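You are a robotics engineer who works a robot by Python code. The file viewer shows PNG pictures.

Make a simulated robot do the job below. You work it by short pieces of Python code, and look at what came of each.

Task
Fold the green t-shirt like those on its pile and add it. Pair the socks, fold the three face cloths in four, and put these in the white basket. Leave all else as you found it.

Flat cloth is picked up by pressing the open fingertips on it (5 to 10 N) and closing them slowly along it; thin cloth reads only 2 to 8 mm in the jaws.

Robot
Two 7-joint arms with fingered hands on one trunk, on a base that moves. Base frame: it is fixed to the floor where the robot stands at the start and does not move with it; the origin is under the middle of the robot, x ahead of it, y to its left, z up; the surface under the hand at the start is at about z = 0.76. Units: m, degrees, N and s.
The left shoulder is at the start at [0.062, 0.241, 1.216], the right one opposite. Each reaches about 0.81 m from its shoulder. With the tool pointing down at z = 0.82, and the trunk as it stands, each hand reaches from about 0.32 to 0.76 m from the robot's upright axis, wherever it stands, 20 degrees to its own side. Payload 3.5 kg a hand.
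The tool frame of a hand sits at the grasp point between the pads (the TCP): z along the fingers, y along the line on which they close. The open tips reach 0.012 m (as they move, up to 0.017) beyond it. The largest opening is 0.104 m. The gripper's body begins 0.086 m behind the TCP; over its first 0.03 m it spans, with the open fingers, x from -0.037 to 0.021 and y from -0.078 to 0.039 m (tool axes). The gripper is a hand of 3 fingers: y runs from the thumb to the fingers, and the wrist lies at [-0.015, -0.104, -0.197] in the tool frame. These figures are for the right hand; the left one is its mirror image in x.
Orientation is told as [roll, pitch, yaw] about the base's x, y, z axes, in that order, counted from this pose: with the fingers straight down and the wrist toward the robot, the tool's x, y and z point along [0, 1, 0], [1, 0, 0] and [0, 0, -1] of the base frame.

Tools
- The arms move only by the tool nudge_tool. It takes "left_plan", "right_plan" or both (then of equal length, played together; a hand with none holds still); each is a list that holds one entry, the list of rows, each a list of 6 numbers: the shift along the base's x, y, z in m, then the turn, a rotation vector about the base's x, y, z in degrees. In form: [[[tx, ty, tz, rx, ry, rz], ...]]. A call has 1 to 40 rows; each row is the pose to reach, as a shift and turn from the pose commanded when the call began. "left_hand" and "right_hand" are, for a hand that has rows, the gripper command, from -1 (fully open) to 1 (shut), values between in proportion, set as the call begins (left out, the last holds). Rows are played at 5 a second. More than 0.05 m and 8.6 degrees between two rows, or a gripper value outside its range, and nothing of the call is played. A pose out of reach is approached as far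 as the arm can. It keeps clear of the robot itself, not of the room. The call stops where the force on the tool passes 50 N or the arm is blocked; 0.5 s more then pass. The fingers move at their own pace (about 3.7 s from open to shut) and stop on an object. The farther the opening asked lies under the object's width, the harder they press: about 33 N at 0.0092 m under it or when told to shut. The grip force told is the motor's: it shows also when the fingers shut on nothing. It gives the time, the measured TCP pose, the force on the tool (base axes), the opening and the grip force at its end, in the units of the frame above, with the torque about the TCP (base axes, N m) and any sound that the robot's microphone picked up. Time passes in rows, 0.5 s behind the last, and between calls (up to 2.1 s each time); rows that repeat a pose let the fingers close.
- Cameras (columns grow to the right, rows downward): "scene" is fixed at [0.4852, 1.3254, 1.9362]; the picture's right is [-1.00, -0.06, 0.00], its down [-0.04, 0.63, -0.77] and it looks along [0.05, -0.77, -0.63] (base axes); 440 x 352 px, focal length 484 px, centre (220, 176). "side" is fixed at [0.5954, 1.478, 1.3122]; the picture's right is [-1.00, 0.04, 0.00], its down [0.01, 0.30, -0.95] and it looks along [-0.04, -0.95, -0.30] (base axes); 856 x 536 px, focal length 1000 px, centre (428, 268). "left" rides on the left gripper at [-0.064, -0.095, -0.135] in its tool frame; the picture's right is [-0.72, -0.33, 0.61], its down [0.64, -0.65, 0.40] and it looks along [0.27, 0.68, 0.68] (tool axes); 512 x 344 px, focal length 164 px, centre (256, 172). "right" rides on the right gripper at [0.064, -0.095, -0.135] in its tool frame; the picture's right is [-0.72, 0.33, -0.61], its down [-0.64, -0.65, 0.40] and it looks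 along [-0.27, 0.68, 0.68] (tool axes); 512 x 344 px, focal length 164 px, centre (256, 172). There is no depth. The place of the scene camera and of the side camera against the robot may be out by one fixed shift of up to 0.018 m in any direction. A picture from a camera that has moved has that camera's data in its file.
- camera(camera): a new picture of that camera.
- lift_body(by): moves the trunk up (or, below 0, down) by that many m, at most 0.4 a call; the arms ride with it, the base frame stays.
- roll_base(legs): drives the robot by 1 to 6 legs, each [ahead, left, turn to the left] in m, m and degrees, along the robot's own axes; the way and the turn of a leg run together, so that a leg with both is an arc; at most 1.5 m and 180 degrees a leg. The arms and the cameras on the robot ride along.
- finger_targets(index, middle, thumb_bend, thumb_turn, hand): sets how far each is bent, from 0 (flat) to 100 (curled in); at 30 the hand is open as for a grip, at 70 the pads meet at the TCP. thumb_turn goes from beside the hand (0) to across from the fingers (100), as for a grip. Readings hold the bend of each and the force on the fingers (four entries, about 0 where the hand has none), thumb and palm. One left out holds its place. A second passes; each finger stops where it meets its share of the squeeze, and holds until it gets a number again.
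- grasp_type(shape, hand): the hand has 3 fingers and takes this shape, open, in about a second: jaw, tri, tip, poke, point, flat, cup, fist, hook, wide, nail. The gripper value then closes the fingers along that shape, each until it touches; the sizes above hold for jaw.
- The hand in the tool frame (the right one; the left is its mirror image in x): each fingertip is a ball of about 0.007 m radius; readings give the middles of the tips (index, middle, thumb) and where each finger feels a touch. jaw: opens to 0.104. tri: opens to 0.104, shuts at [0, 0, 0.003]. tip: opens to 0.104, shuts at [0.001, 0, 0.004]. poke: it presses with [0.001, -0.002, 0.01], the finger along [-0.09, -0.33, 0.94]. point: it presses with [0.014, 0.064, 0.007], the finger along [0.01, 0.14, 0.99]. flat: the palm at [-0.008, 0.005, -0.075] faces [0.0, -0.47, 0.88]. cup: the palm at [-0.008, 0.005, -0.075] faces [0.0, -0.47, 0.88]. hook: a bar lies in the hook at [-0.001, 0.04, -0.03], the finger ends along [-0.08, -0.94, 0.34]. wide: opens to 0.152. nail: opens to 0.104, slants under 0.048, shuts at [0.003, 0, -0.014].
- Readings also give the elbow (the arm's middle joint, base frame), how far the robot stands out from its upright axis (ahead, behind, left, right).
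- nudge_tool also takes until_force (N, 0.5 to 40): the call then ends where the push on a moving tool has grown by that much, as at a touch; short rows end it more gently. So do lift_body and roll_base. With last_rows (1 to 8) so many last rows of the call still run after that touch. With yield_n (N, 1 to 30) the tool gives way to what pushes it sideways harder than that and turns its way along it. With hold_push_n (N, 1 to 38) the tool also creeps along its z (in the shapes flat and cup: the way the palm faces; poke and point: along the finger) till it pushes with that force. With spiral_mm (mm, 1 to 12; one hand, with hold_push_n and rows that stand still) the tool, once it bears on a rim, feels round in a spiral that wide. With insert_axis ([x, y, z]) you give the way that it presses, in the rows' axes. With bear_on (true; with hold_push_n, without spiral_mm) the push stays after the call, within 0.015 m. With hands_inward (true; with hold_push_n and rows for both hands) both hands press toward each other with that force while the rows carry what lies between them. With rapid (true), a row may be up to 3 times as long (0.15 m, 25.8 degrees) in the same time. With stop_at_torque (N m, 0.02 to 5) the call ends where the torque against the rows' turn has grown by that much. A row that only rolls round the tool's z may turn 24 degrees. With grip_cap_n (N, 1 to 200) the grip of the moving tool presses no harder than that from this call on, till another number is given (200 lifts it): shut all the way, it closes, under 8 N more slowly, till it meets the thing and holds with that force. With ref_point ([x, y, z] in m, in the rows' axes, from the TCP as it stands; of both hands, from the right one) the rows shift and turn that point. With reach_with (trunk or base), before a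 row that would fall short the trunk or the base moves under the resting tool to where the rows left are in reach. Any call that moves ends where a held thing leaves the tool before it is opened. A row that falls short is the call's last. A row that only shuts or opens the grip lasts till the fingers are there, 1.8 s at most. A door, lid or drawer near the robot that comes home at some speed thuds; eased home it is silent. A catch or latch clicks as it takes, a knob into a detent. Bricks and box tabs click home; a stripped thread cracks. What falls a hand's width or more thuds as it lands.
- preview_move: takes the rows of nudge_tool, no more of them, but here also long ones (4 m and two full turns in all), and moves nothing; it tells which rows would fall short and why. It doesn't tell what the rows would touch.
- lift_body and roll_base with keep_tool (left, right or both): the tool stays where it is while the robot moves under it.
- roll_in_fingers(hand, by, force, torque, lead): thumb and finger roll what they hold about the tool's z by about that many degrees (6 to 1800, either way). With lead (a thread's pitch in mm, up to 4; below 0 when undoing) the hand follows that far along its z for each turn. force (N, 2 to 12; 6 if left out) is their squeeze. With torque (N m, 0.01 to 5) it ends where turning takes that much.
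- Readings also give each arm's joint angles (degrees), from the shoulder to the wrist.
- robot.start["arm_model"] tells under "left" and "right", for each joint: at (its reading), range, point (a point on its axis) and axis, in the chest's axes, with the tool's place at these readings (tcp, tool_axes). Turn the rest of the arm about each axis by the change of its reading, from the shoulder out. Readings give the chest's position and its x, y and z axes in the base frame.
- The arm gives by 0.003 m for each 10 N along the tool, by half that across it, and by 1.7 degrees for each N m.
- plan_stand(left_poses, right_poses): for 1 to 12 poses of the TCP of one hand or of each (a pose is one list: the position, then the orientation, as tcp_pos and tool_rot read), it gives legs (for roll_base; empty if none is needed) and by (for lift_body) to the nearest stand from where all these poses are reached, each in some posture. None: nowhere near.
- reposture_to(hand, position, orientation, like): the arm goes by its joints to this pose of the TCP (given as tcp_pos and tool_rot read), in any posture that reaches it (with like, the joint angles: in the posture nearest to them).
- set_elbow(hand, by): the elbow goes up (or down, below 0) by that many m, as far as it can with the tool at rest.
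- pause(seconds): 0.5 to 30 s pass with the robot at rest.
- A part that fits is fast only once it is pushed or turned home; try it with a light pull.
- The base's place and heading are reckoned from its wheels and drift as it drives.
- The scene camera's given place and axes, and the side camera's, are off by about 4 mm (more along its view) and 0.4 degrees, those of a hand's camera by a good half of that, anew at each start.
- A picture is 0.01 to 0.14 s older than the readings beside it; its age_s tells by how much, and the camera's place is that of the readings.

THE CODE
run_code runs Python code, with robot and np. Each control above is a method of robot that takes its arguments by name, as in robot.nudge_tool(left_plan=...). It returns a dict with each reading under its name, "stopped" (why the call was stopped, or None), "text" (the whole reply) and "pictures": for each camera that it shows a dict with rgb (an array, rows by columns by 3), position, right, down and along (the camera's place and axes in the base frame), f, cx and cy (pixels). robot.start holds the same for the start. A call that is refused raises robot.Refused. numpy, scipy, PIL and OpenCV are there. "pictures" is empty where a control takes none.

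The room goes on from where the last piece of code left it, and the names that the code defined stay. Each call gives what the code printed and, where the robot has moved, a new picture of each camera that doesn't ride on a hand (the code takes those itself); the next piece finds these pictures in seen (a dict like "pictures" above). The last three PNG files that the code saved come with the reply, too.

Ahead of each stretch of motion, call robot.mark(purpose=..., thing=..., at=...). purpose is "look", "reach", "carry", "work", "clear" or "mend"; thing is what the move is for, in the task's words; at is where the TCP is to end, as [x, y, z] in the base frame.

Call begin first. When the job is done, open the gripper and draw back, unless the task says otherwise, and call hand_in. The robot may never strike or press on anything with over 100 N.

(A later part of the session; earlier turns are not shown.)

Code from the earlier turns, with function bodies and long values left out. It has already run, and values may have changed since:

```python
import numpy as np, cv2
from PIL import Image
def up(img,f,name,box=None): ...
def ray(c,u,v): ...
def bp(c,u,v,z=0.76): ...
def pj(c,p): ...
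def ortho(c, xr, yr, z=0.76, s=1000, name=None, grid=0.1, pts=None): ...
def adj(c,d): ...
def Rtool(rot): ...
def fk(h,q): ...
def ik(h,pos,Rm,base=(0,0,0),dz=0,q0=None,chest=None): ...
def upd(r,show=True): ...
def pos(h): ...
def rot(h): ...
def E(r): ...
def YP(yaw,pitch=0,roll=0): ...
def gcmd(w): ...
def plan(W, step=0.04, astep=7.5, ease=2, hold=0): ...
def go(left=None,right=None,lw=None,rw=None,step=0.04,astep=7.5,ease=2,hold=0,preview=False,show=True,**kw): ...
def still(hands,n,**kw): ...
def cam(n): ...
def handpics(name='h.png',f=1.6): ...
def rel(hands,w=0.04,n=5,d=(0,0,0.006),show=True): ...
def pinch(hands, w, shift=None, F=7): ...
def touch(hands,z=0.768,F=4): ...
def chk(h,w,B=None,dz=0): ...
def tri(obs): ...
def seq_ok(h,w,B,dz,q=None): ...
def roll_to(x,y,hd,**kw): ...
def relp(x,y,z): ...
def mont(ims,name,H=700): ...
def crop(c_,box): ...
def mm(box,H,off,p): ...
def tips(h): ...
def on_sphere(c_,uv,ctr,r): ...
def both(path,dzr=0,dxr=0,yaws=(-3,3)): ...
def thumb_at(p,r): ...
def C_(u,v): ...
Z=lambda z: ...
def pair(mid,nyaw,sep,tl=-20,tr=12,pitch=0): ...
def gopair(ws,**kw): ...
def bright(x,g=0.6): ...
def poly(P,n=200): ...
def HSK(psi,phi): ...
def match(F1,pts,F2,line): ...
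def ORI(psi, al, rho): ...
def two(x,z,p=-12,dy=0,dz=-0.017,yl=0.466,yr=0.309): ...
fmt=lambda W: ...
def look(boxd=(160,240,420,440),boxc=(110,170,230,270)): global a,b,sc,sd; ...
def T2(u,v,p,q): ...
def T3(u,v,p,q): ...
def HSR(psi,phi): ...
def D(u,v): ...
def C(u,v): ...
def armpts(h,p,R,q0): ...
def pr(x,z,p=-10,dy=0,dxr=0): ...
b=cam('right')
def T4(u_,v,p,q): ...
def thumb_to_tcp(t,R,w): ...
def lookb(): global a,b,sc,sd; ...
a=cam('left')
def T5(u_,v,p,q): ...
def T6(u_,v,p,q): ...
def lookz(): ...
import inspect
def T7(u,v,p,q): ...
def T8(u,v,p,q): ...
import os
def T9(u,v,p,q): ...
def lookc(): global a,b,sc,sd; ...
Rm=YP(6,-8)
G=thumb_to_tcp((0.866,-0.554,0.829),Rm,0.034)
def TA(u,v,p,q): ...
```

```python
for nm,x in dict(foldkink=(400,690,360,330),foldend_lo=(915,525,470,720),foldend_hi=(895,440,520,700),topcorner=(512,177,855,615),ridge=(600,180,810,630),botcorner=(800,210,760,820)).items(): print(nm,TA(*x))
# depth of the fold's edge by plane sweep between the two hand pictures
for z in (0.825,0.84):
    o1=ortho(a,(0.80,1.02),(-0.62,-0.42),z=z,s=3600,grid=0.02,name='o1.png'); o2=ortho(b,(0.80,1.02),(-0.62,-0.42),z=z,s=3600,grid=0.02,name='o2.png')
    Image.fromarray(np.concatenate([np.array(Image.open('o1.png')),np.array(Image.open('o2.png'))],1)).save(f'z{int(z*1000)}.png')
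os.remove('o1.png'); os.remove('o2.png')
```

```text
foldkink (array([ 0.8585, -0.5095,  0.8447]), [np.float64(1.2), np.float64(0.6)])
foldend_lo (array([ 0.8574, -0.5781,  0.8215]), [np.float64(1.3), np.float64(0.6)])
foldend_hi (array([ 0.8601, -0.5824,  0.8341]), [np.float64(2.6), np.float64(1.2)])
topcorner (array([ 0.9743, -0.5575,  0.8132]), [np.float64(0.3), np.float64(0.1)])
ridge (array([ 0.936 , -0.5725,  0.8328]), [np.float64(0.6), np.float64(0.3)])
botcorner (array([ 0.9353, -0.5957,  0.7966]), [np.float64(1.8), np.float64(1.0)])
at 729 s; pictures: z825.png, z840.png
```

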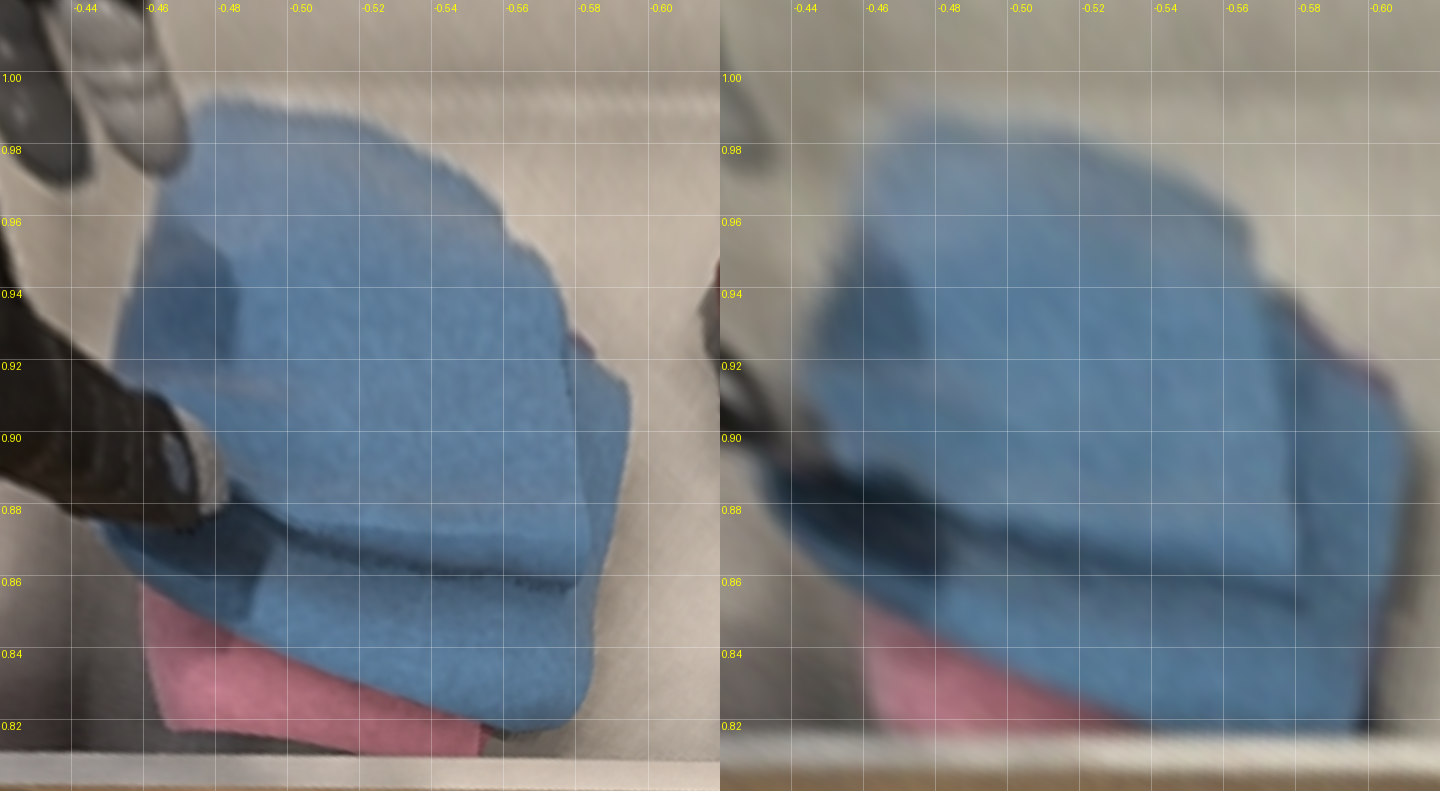

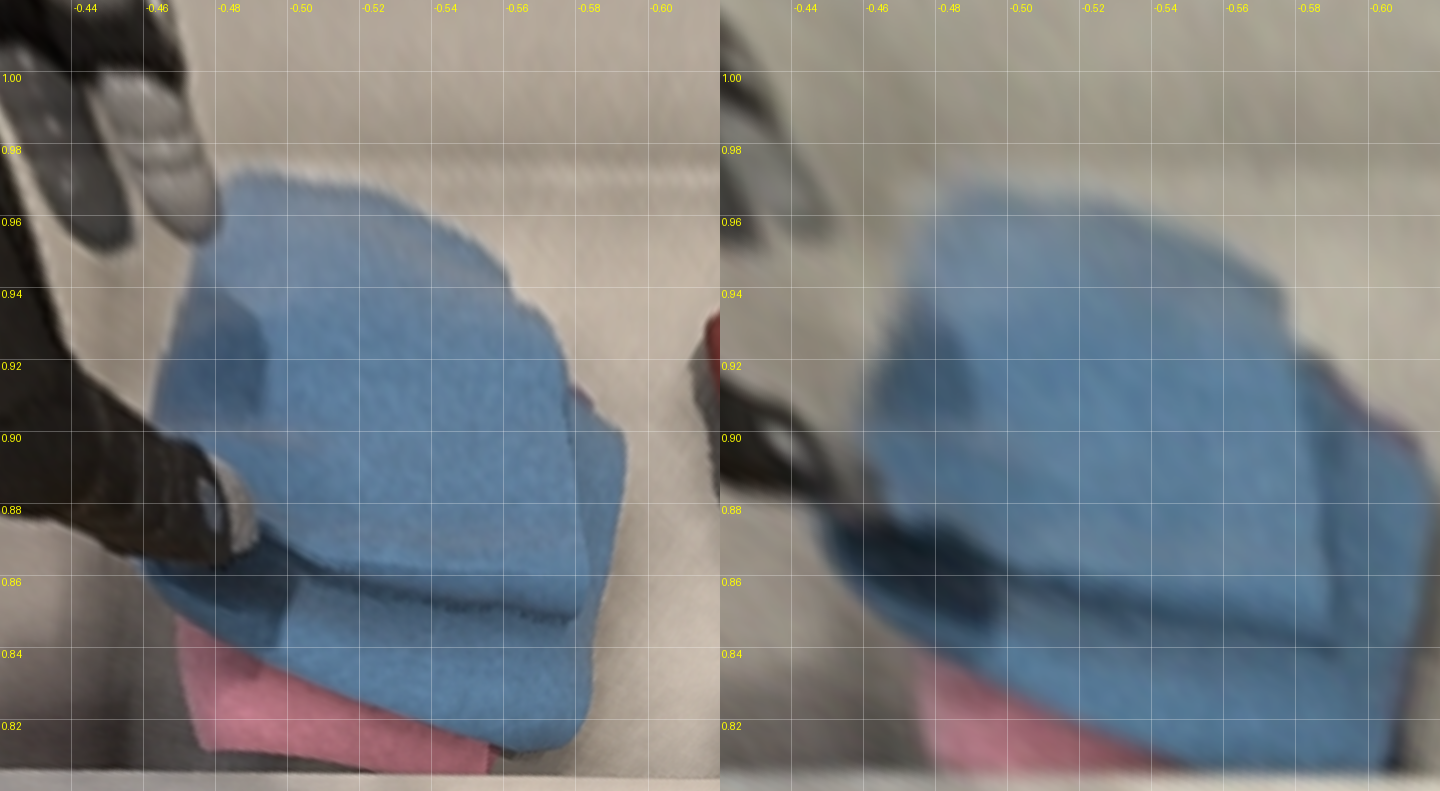

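```python
Rm=YP(0,-15); G=thumb_to_tcp((0.843,-0.532,0.824),Rm,0.034); print(G)
robot.mark(purpose='mend',thing='blue face cloth',at=list(np.round(G,3)))
r=go(left=[(G+[0,0.003,0.028],Rm),(G,Rm)],step=0.012,astep=3,ease=2)
print(tips('left'))
def lookd():
    lookc()
    Image.fromarray(cv2.resize(bright(a['rgb'],0.8)[140:300,225:395],None,fx=6,fy=6,interpolation=cv2.INTER_CUBIC)).save('ha.png')
    Image.fromarray(cv2.resize(bright(b['rgb'],0.9)[105:175,155:230],None,fx=13,fy=13,interpolation=cv2.INTER_CUBIC)).save('hb.png')
def TD(u,v,p,q): return tri([(a,(225+u/6,140+v/6)),(b,(155+p/13,105+q/13))])
lookd()
```

```text
[ 0.86637169 -0.532       0.83336825]
t 730.8 stopped: None base [0.2123, -0.5528, -0.0]
  left [0.8666, -0.5326, 0.8338] [-0.1, -14.9, 0.5] F [1.1, 0.0, 0.3] w 0.0343 g 0.0 el [0.573, -0.278, 1.002]
  right [0.7495, -0.7398, 0.9946] [-0.2, -11.7, 30.0] F [-1.2, -1.3, 0.4] w 0.0301 g 0.1 el [0.482, -1.01, 1.024]
   ["left joints allow a turn about the tool's z of: [60.0, -70.0]"]
[[ 0.8905282  -0.53829803  0.83623177]
 [ 0.89051482 -0.52039906  0.83530613]
 [ 0.84327224 -0.53300987  0.82386736]]
at 731 s; pictures: scene, side, sd.png, ha.png, hb.png
```

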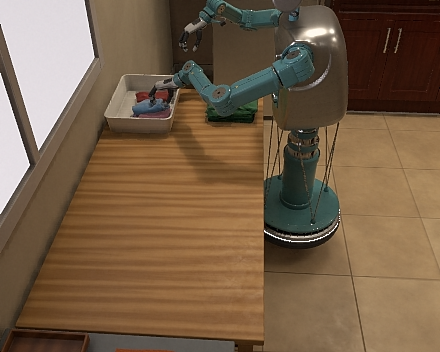

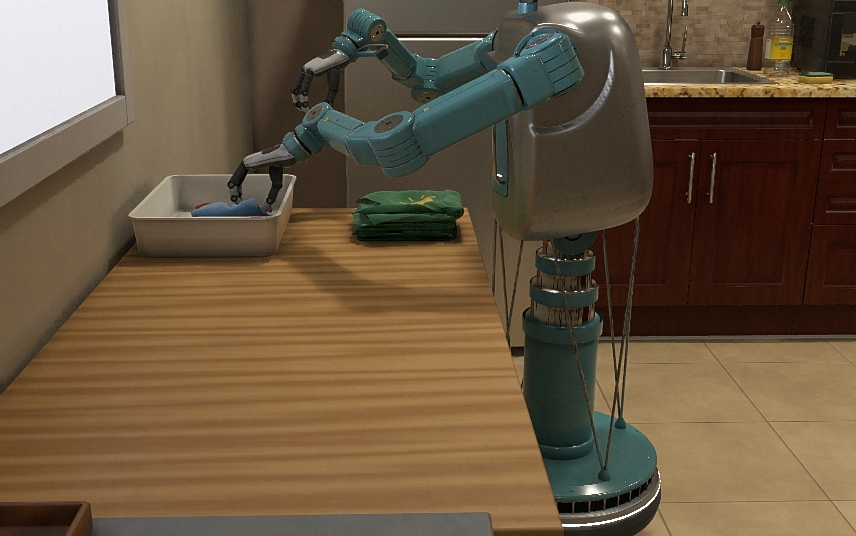

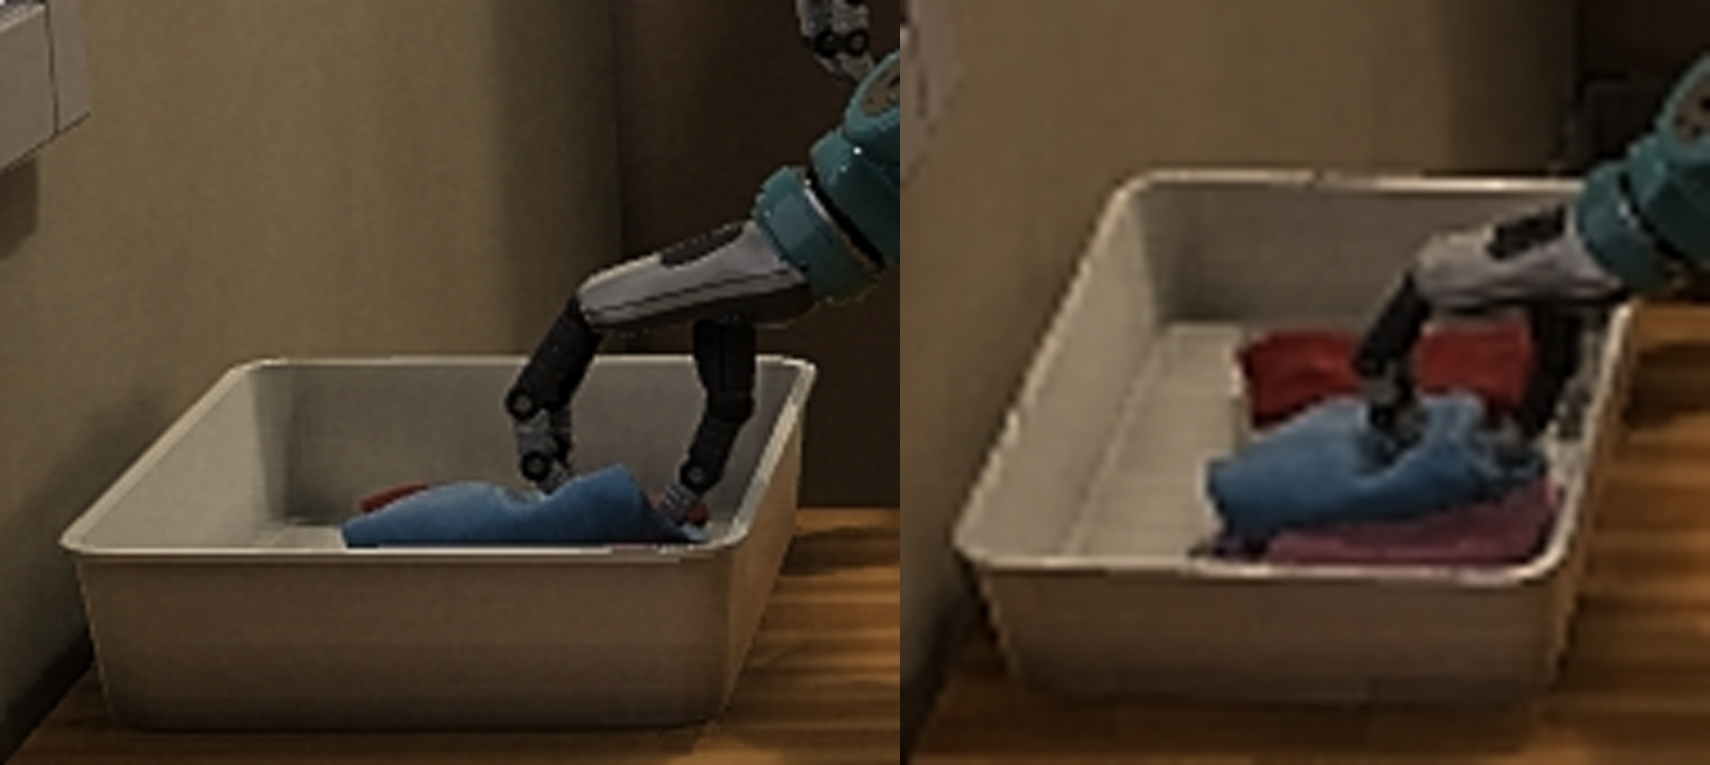

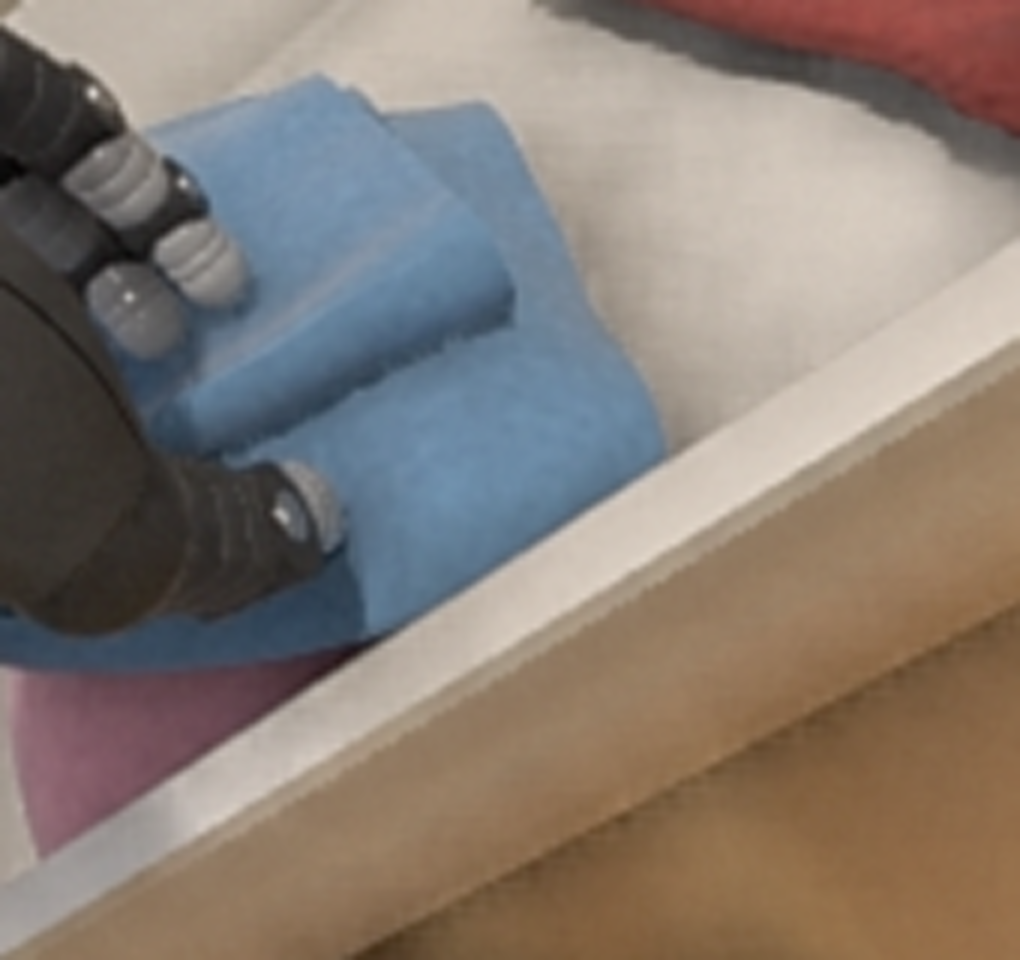

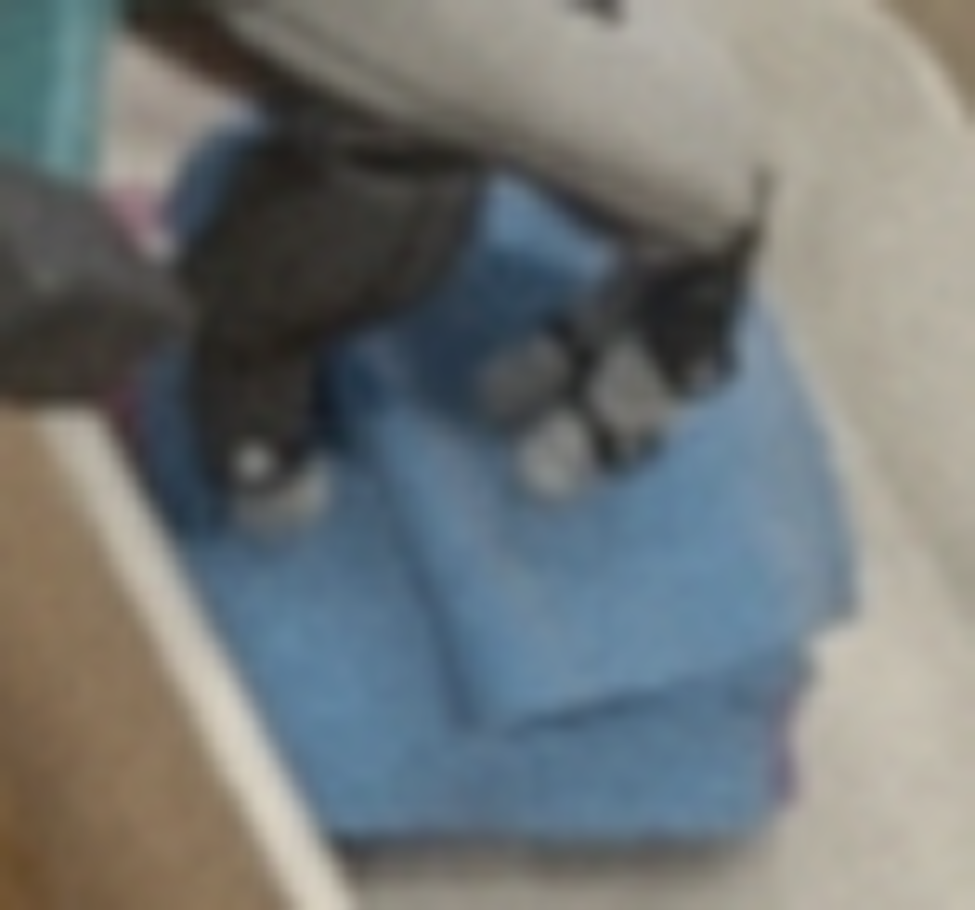

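```python
r=go(left=[(G+[0.012,0,-0.005],Rm)],lw=0.0,step=0.0022,ease=0,hold=3)
print(tips('left'))
r=go(left=[(G+[0.008,-0.002,0.018],Rm)],step=0.006,ease=1)
lookd()
```

```text
t 733.0 stopped: None base [0.2123, -0.5528, -0.0]
  left [0.8782, -0.5319, 0.8285] [0.0, -14.9, 0.0] F [0.4, -0.3, 1.8] w 0.0 g 32.5 el [0.573, -0.283, 1.002]
  right [0.7494, -0.7398, 0.9946] [-0.2, -11.7, 30.0] F [-1.1, -1.1, 0.3] w 0.0301 g 0.0 el [0.482, -1.01, 1.024]
   ["left joints allow a turn about the tool's z of: [50.0, -60.0]"]
[[ 0.88472359 -0.5393      0.82537226]
 [ 0.88414998 -0.5217      0.82480572]
 [ 0.8704088  -0.5322      0.82239122]]
t 734.4 stopped: None base [0.2123, -0.5528, -0.0]
  left [0.8749, -0.5336, 0.8512] [0.0, -14.9, 0.0] F [0.8, 0.1, -1.2] w 0.0 g 33.1 el [0.578, -0.279, 1.013]
  right [0.7495, -0.7398, 0.9946] [-0.2, -11.7, 30.0] F [-1.2, -0.9, 0.2] w 0.0301 g 0.0 el [0.482, -1.01, 1.024]
   ["left joints allow a turn about the tool's z of: [100.0, -70.0]"]
at 734 s; pictures: scene, side, sd.png, ha.png, hb.png
```

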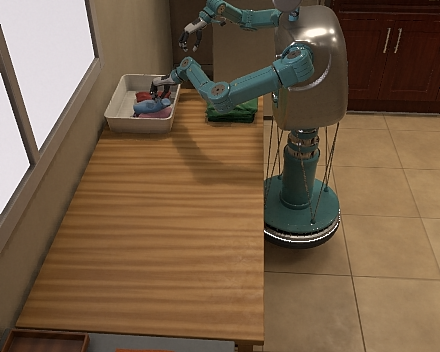

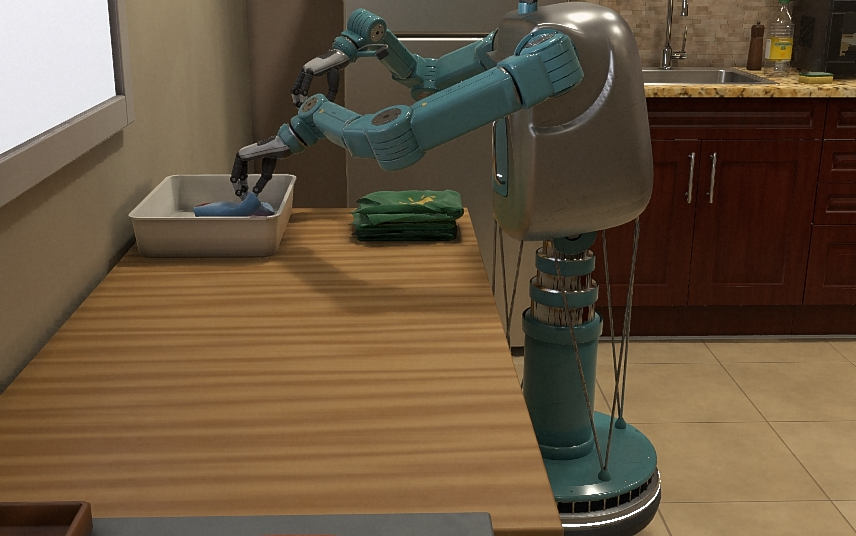

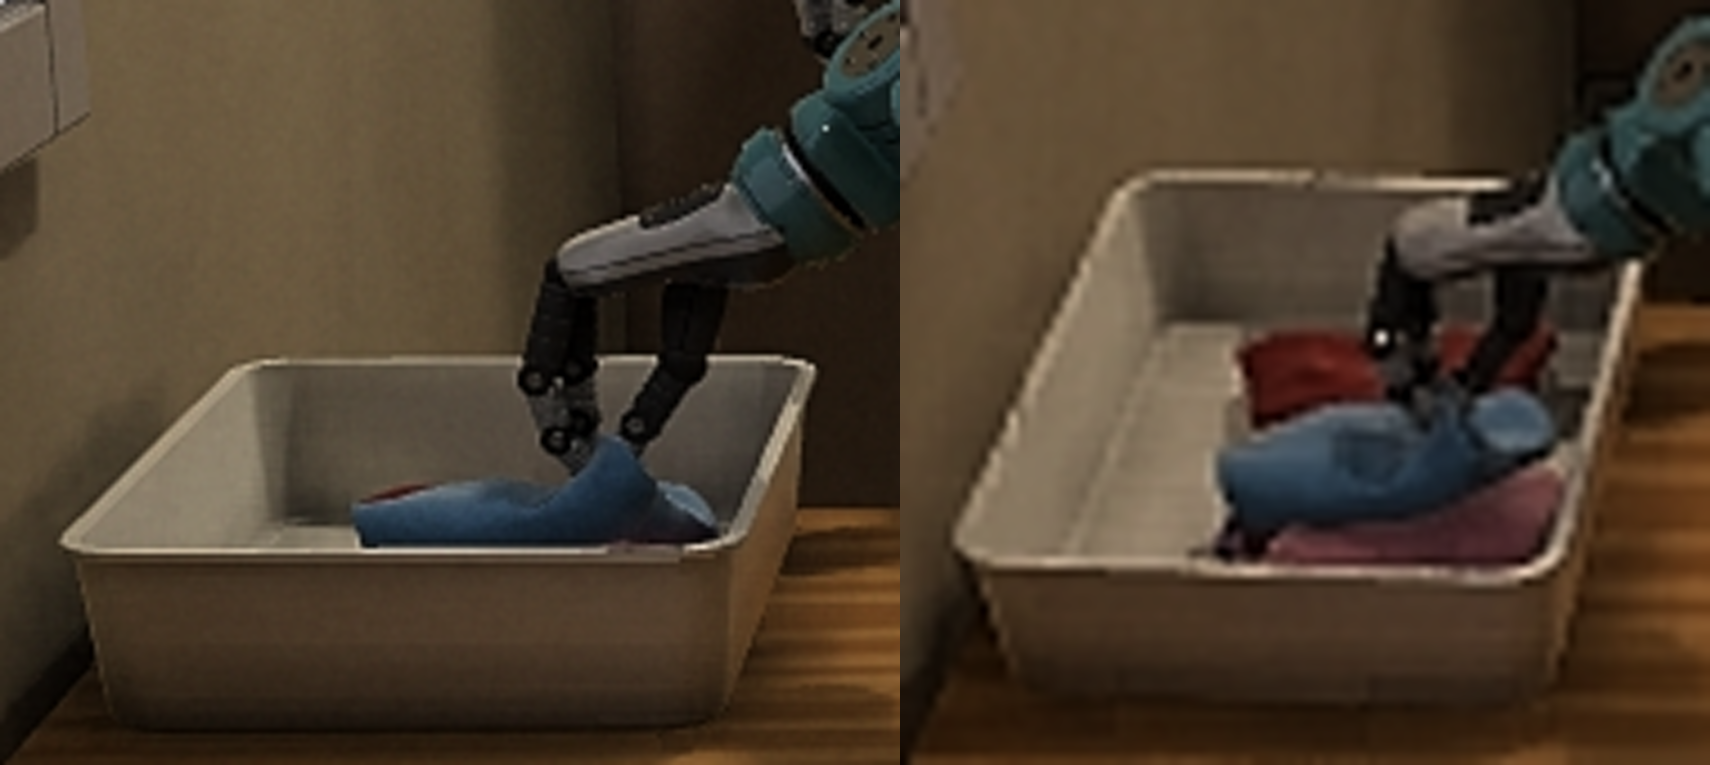

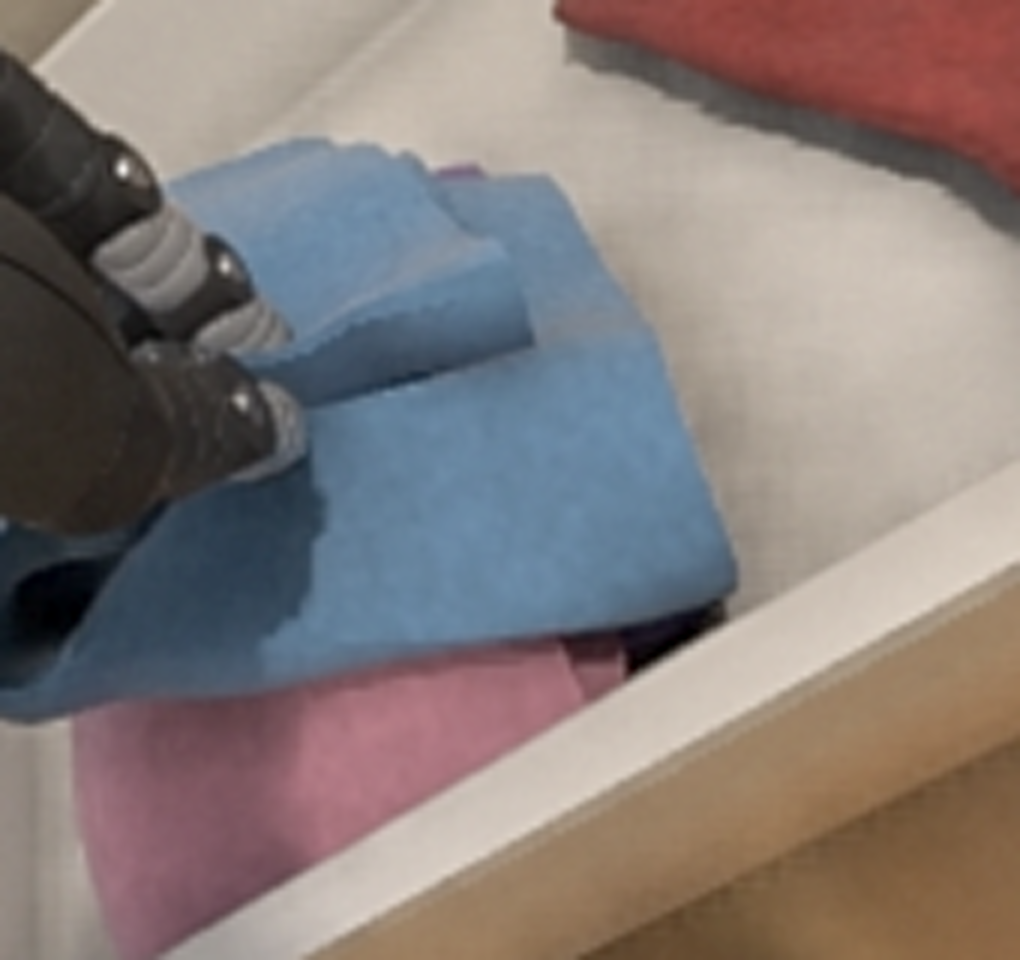

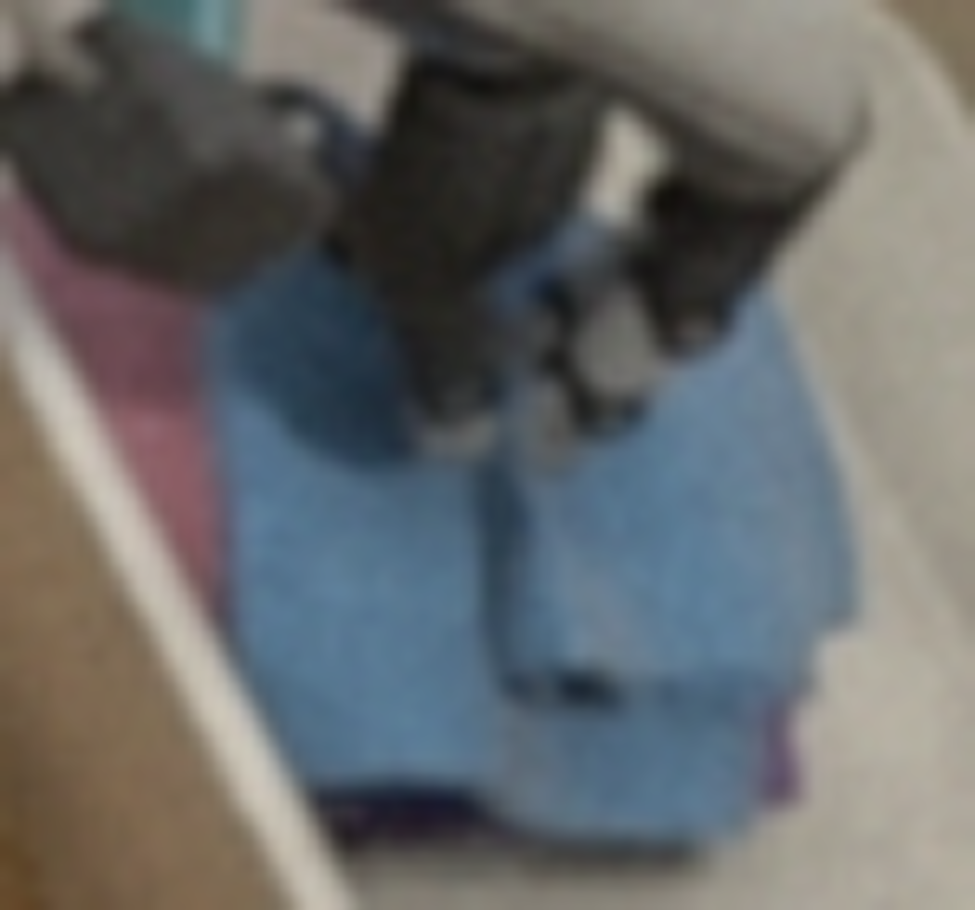

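```python
r=go(left=[((0.877,-0.534,0.841),Rm)],step=0.005,ease=1)
r=go(left=[((0.870,-0.534,0.838),YP(0,-11))],lw=0.022,step=0.002,astep=1.2,ease=0,hold=2)
print(tips('left'))
lookd()
```

```text
t 735.2 stopped: None base [0.2123, -0.5528, -0.0]
  left [0.8768, -0.5342, 0.8412] [-0.1, -15.1, -0.2] F [0.5, 0.4, 0.7] w 0.0 g 32.9 el [0.576, -0.281, 1.009]
  right [0.7494, -0.7398, 0.9946] [-0.2, -11.7, 30.0] F [-1.1, -1.0, 0.3] w 0.0301 g 0.0 el [0.482, -1.01, 1.024]
   ["left joints allow a turn about the tool's z of: [100.0, -70.0]"]
t 736.8 stopped: None base [0.2123, -0.5528, -0.0]
  left [0.8707, -0.5345, 0.8378] [0.2, -11.4, -0.3] F [1.6, 0.4, 0.4] w 0.021 g 3.9 el [0.578, -0.284, 1.011]
  right [0.7495, -0.7398, 0.9946] [-0.2, -11.7, 30.0] F [-1.2, -1.2, 0.5] w 0.0301 g 0.0 el [0.482, -1.01, 1.024]
   ["left joints allow a turn about the tool's z of: [90.0, -60.0]"]
[[ 0.88375419 -0.54045897  0.83766311]
 [ 0.8883217  -0.52348136  0.83821863]
 [ 0.86332194 -0.53586173  0.83641081]]
at 737 s; pictures: scene, side, sd.png, ha.png, hb.png
```

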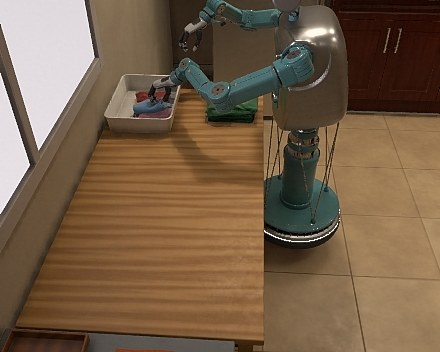

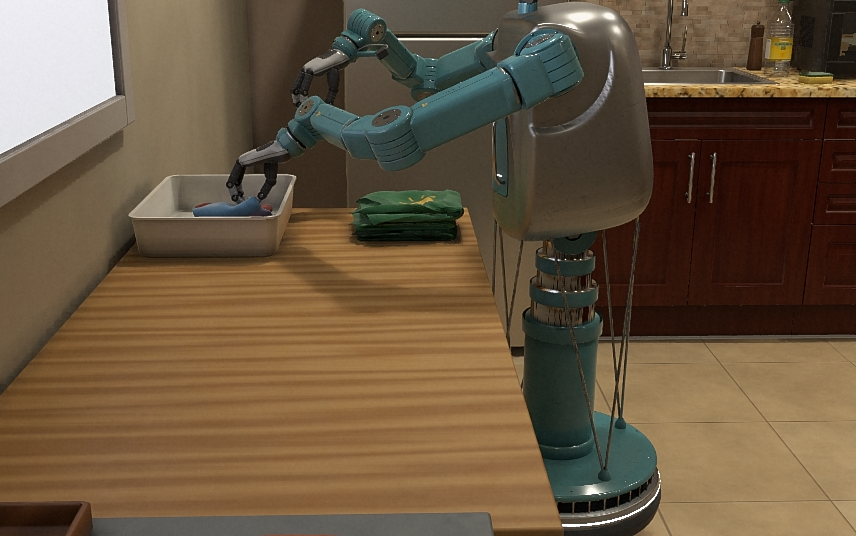

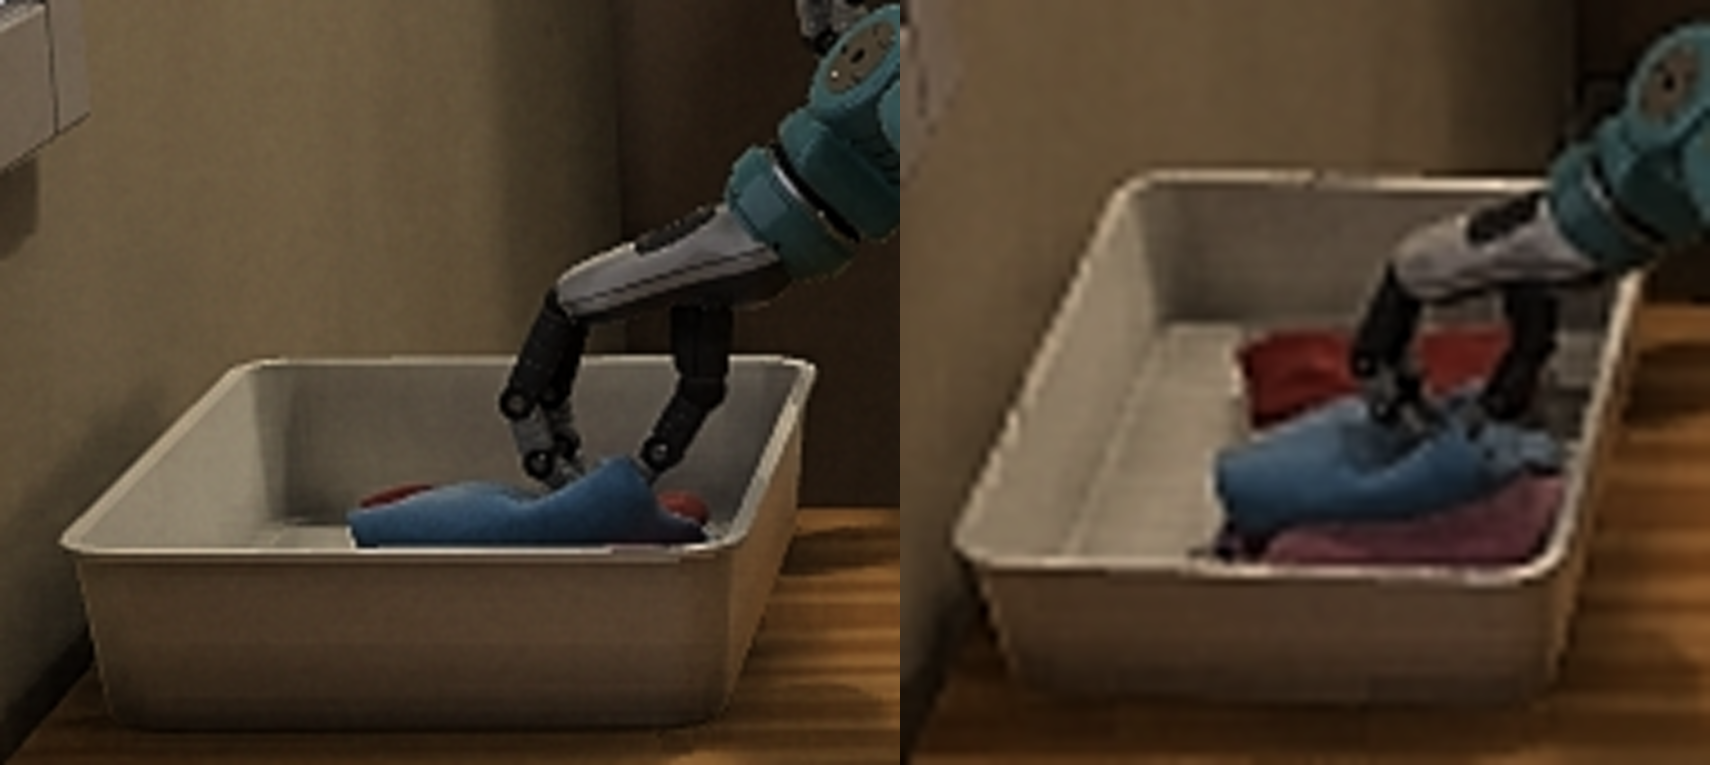

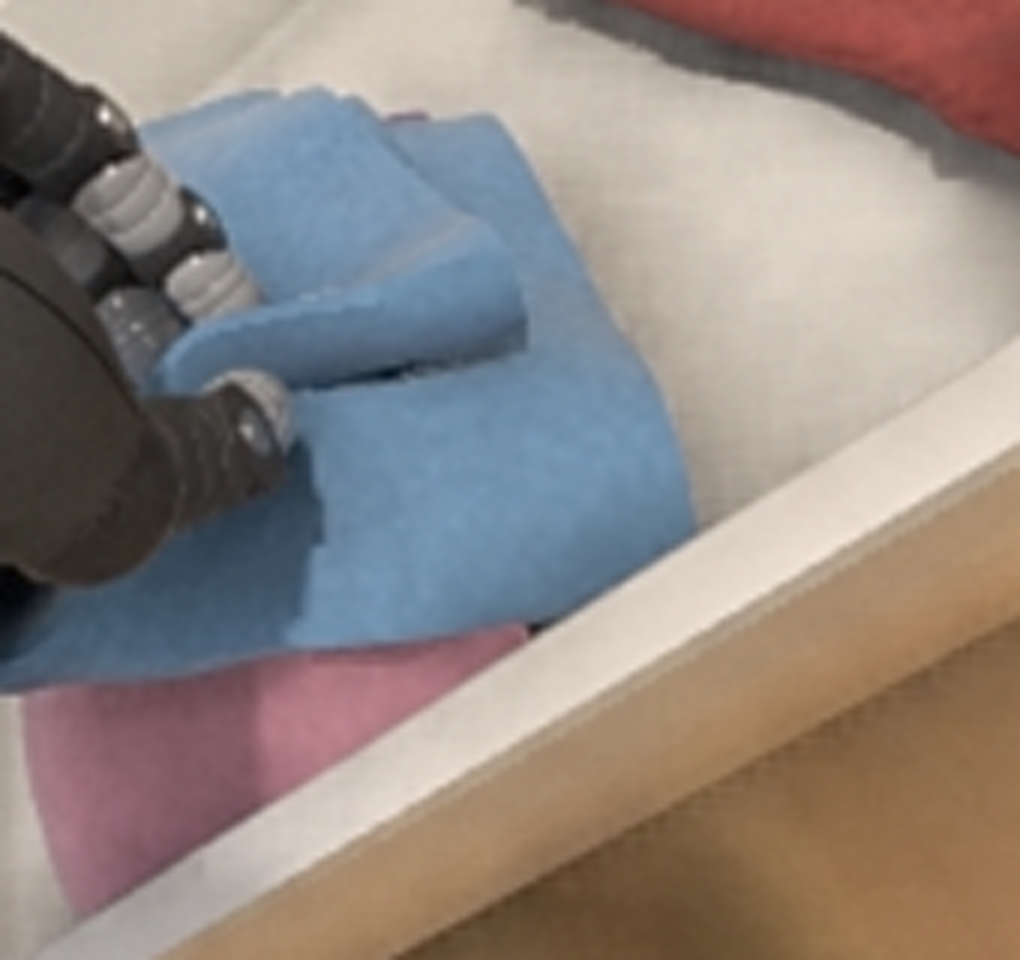

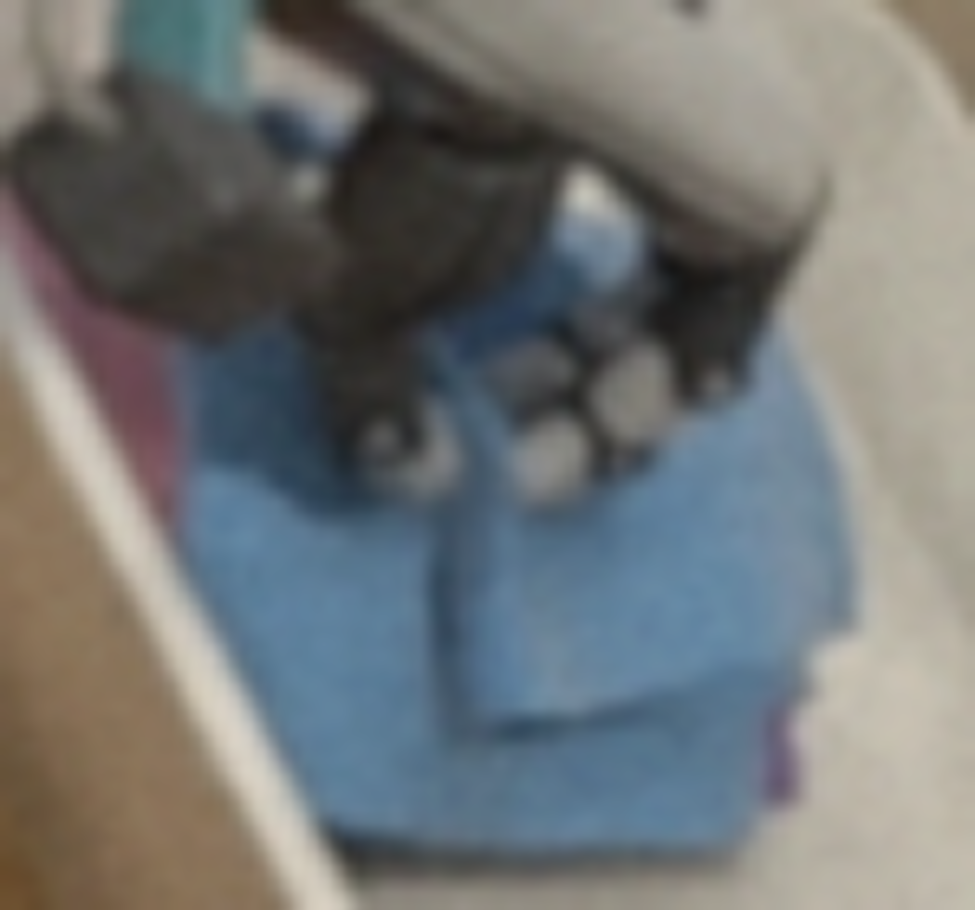

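```python
r=go(left=[((0.871,-0.534,0.837),YP(0,-11))],lw=0.0,step=0.002,ease=0,hold=4)
print(tips('left'))
r=go(left=[((0.862,-0.537,0.856),YP(-2,-11))],step=0.006,ease=1)
lookd()
```

```text
t 738.1 stopped: None base [0.2123, -0.5528, -0.0]
  left [0.8705, -0.5335, 0.8369] [-0.3, -11.0, 0.3] F [0.8, 0.7, 1.0] w 0.008 g 33.0 el [0.577, -0.284, 1.011]
  right [0.7495, -0.7398, 0.9946] [-0.2, -11.7, 30.0] F [-1.3, -1.1, 0.3] w 0.0301 g 0.0 el [0.482, -1.01, 1.024]
   ["left joints allow a turn about the tool's z of: [90.0, -60.0]"]
[[ 0.88176273 -0.54025569  0.83626625]
 [ 0.87961001 -0.52256382  0.83638263]
 [ 0.86862326 -0.53460669  0.83715117]]
t 739.6 stopped: None base [0.2123, -0.5528, -0.0]
  left [0.8622, -0.5373, 0.8556] [0.1, -10.8, -1.9] F [0.6, 0.5, -0.2] w 0.0042 g 33.1 el [0.579, -0.278, 1.017]
  right [0.7495, -0.7398, 0.9945] [-0.2, -11.7, 30.0] F [-1.2, -0.9, 0.4] w 0.0301 g 0.0 el [0.482, -1.01, 1.024]
   ["left joints allow a turn about the tool's z of: [100.0, -70.0]"]
at 740 s; pictures: scene, side, sd.png, ha.png, hb.png
```

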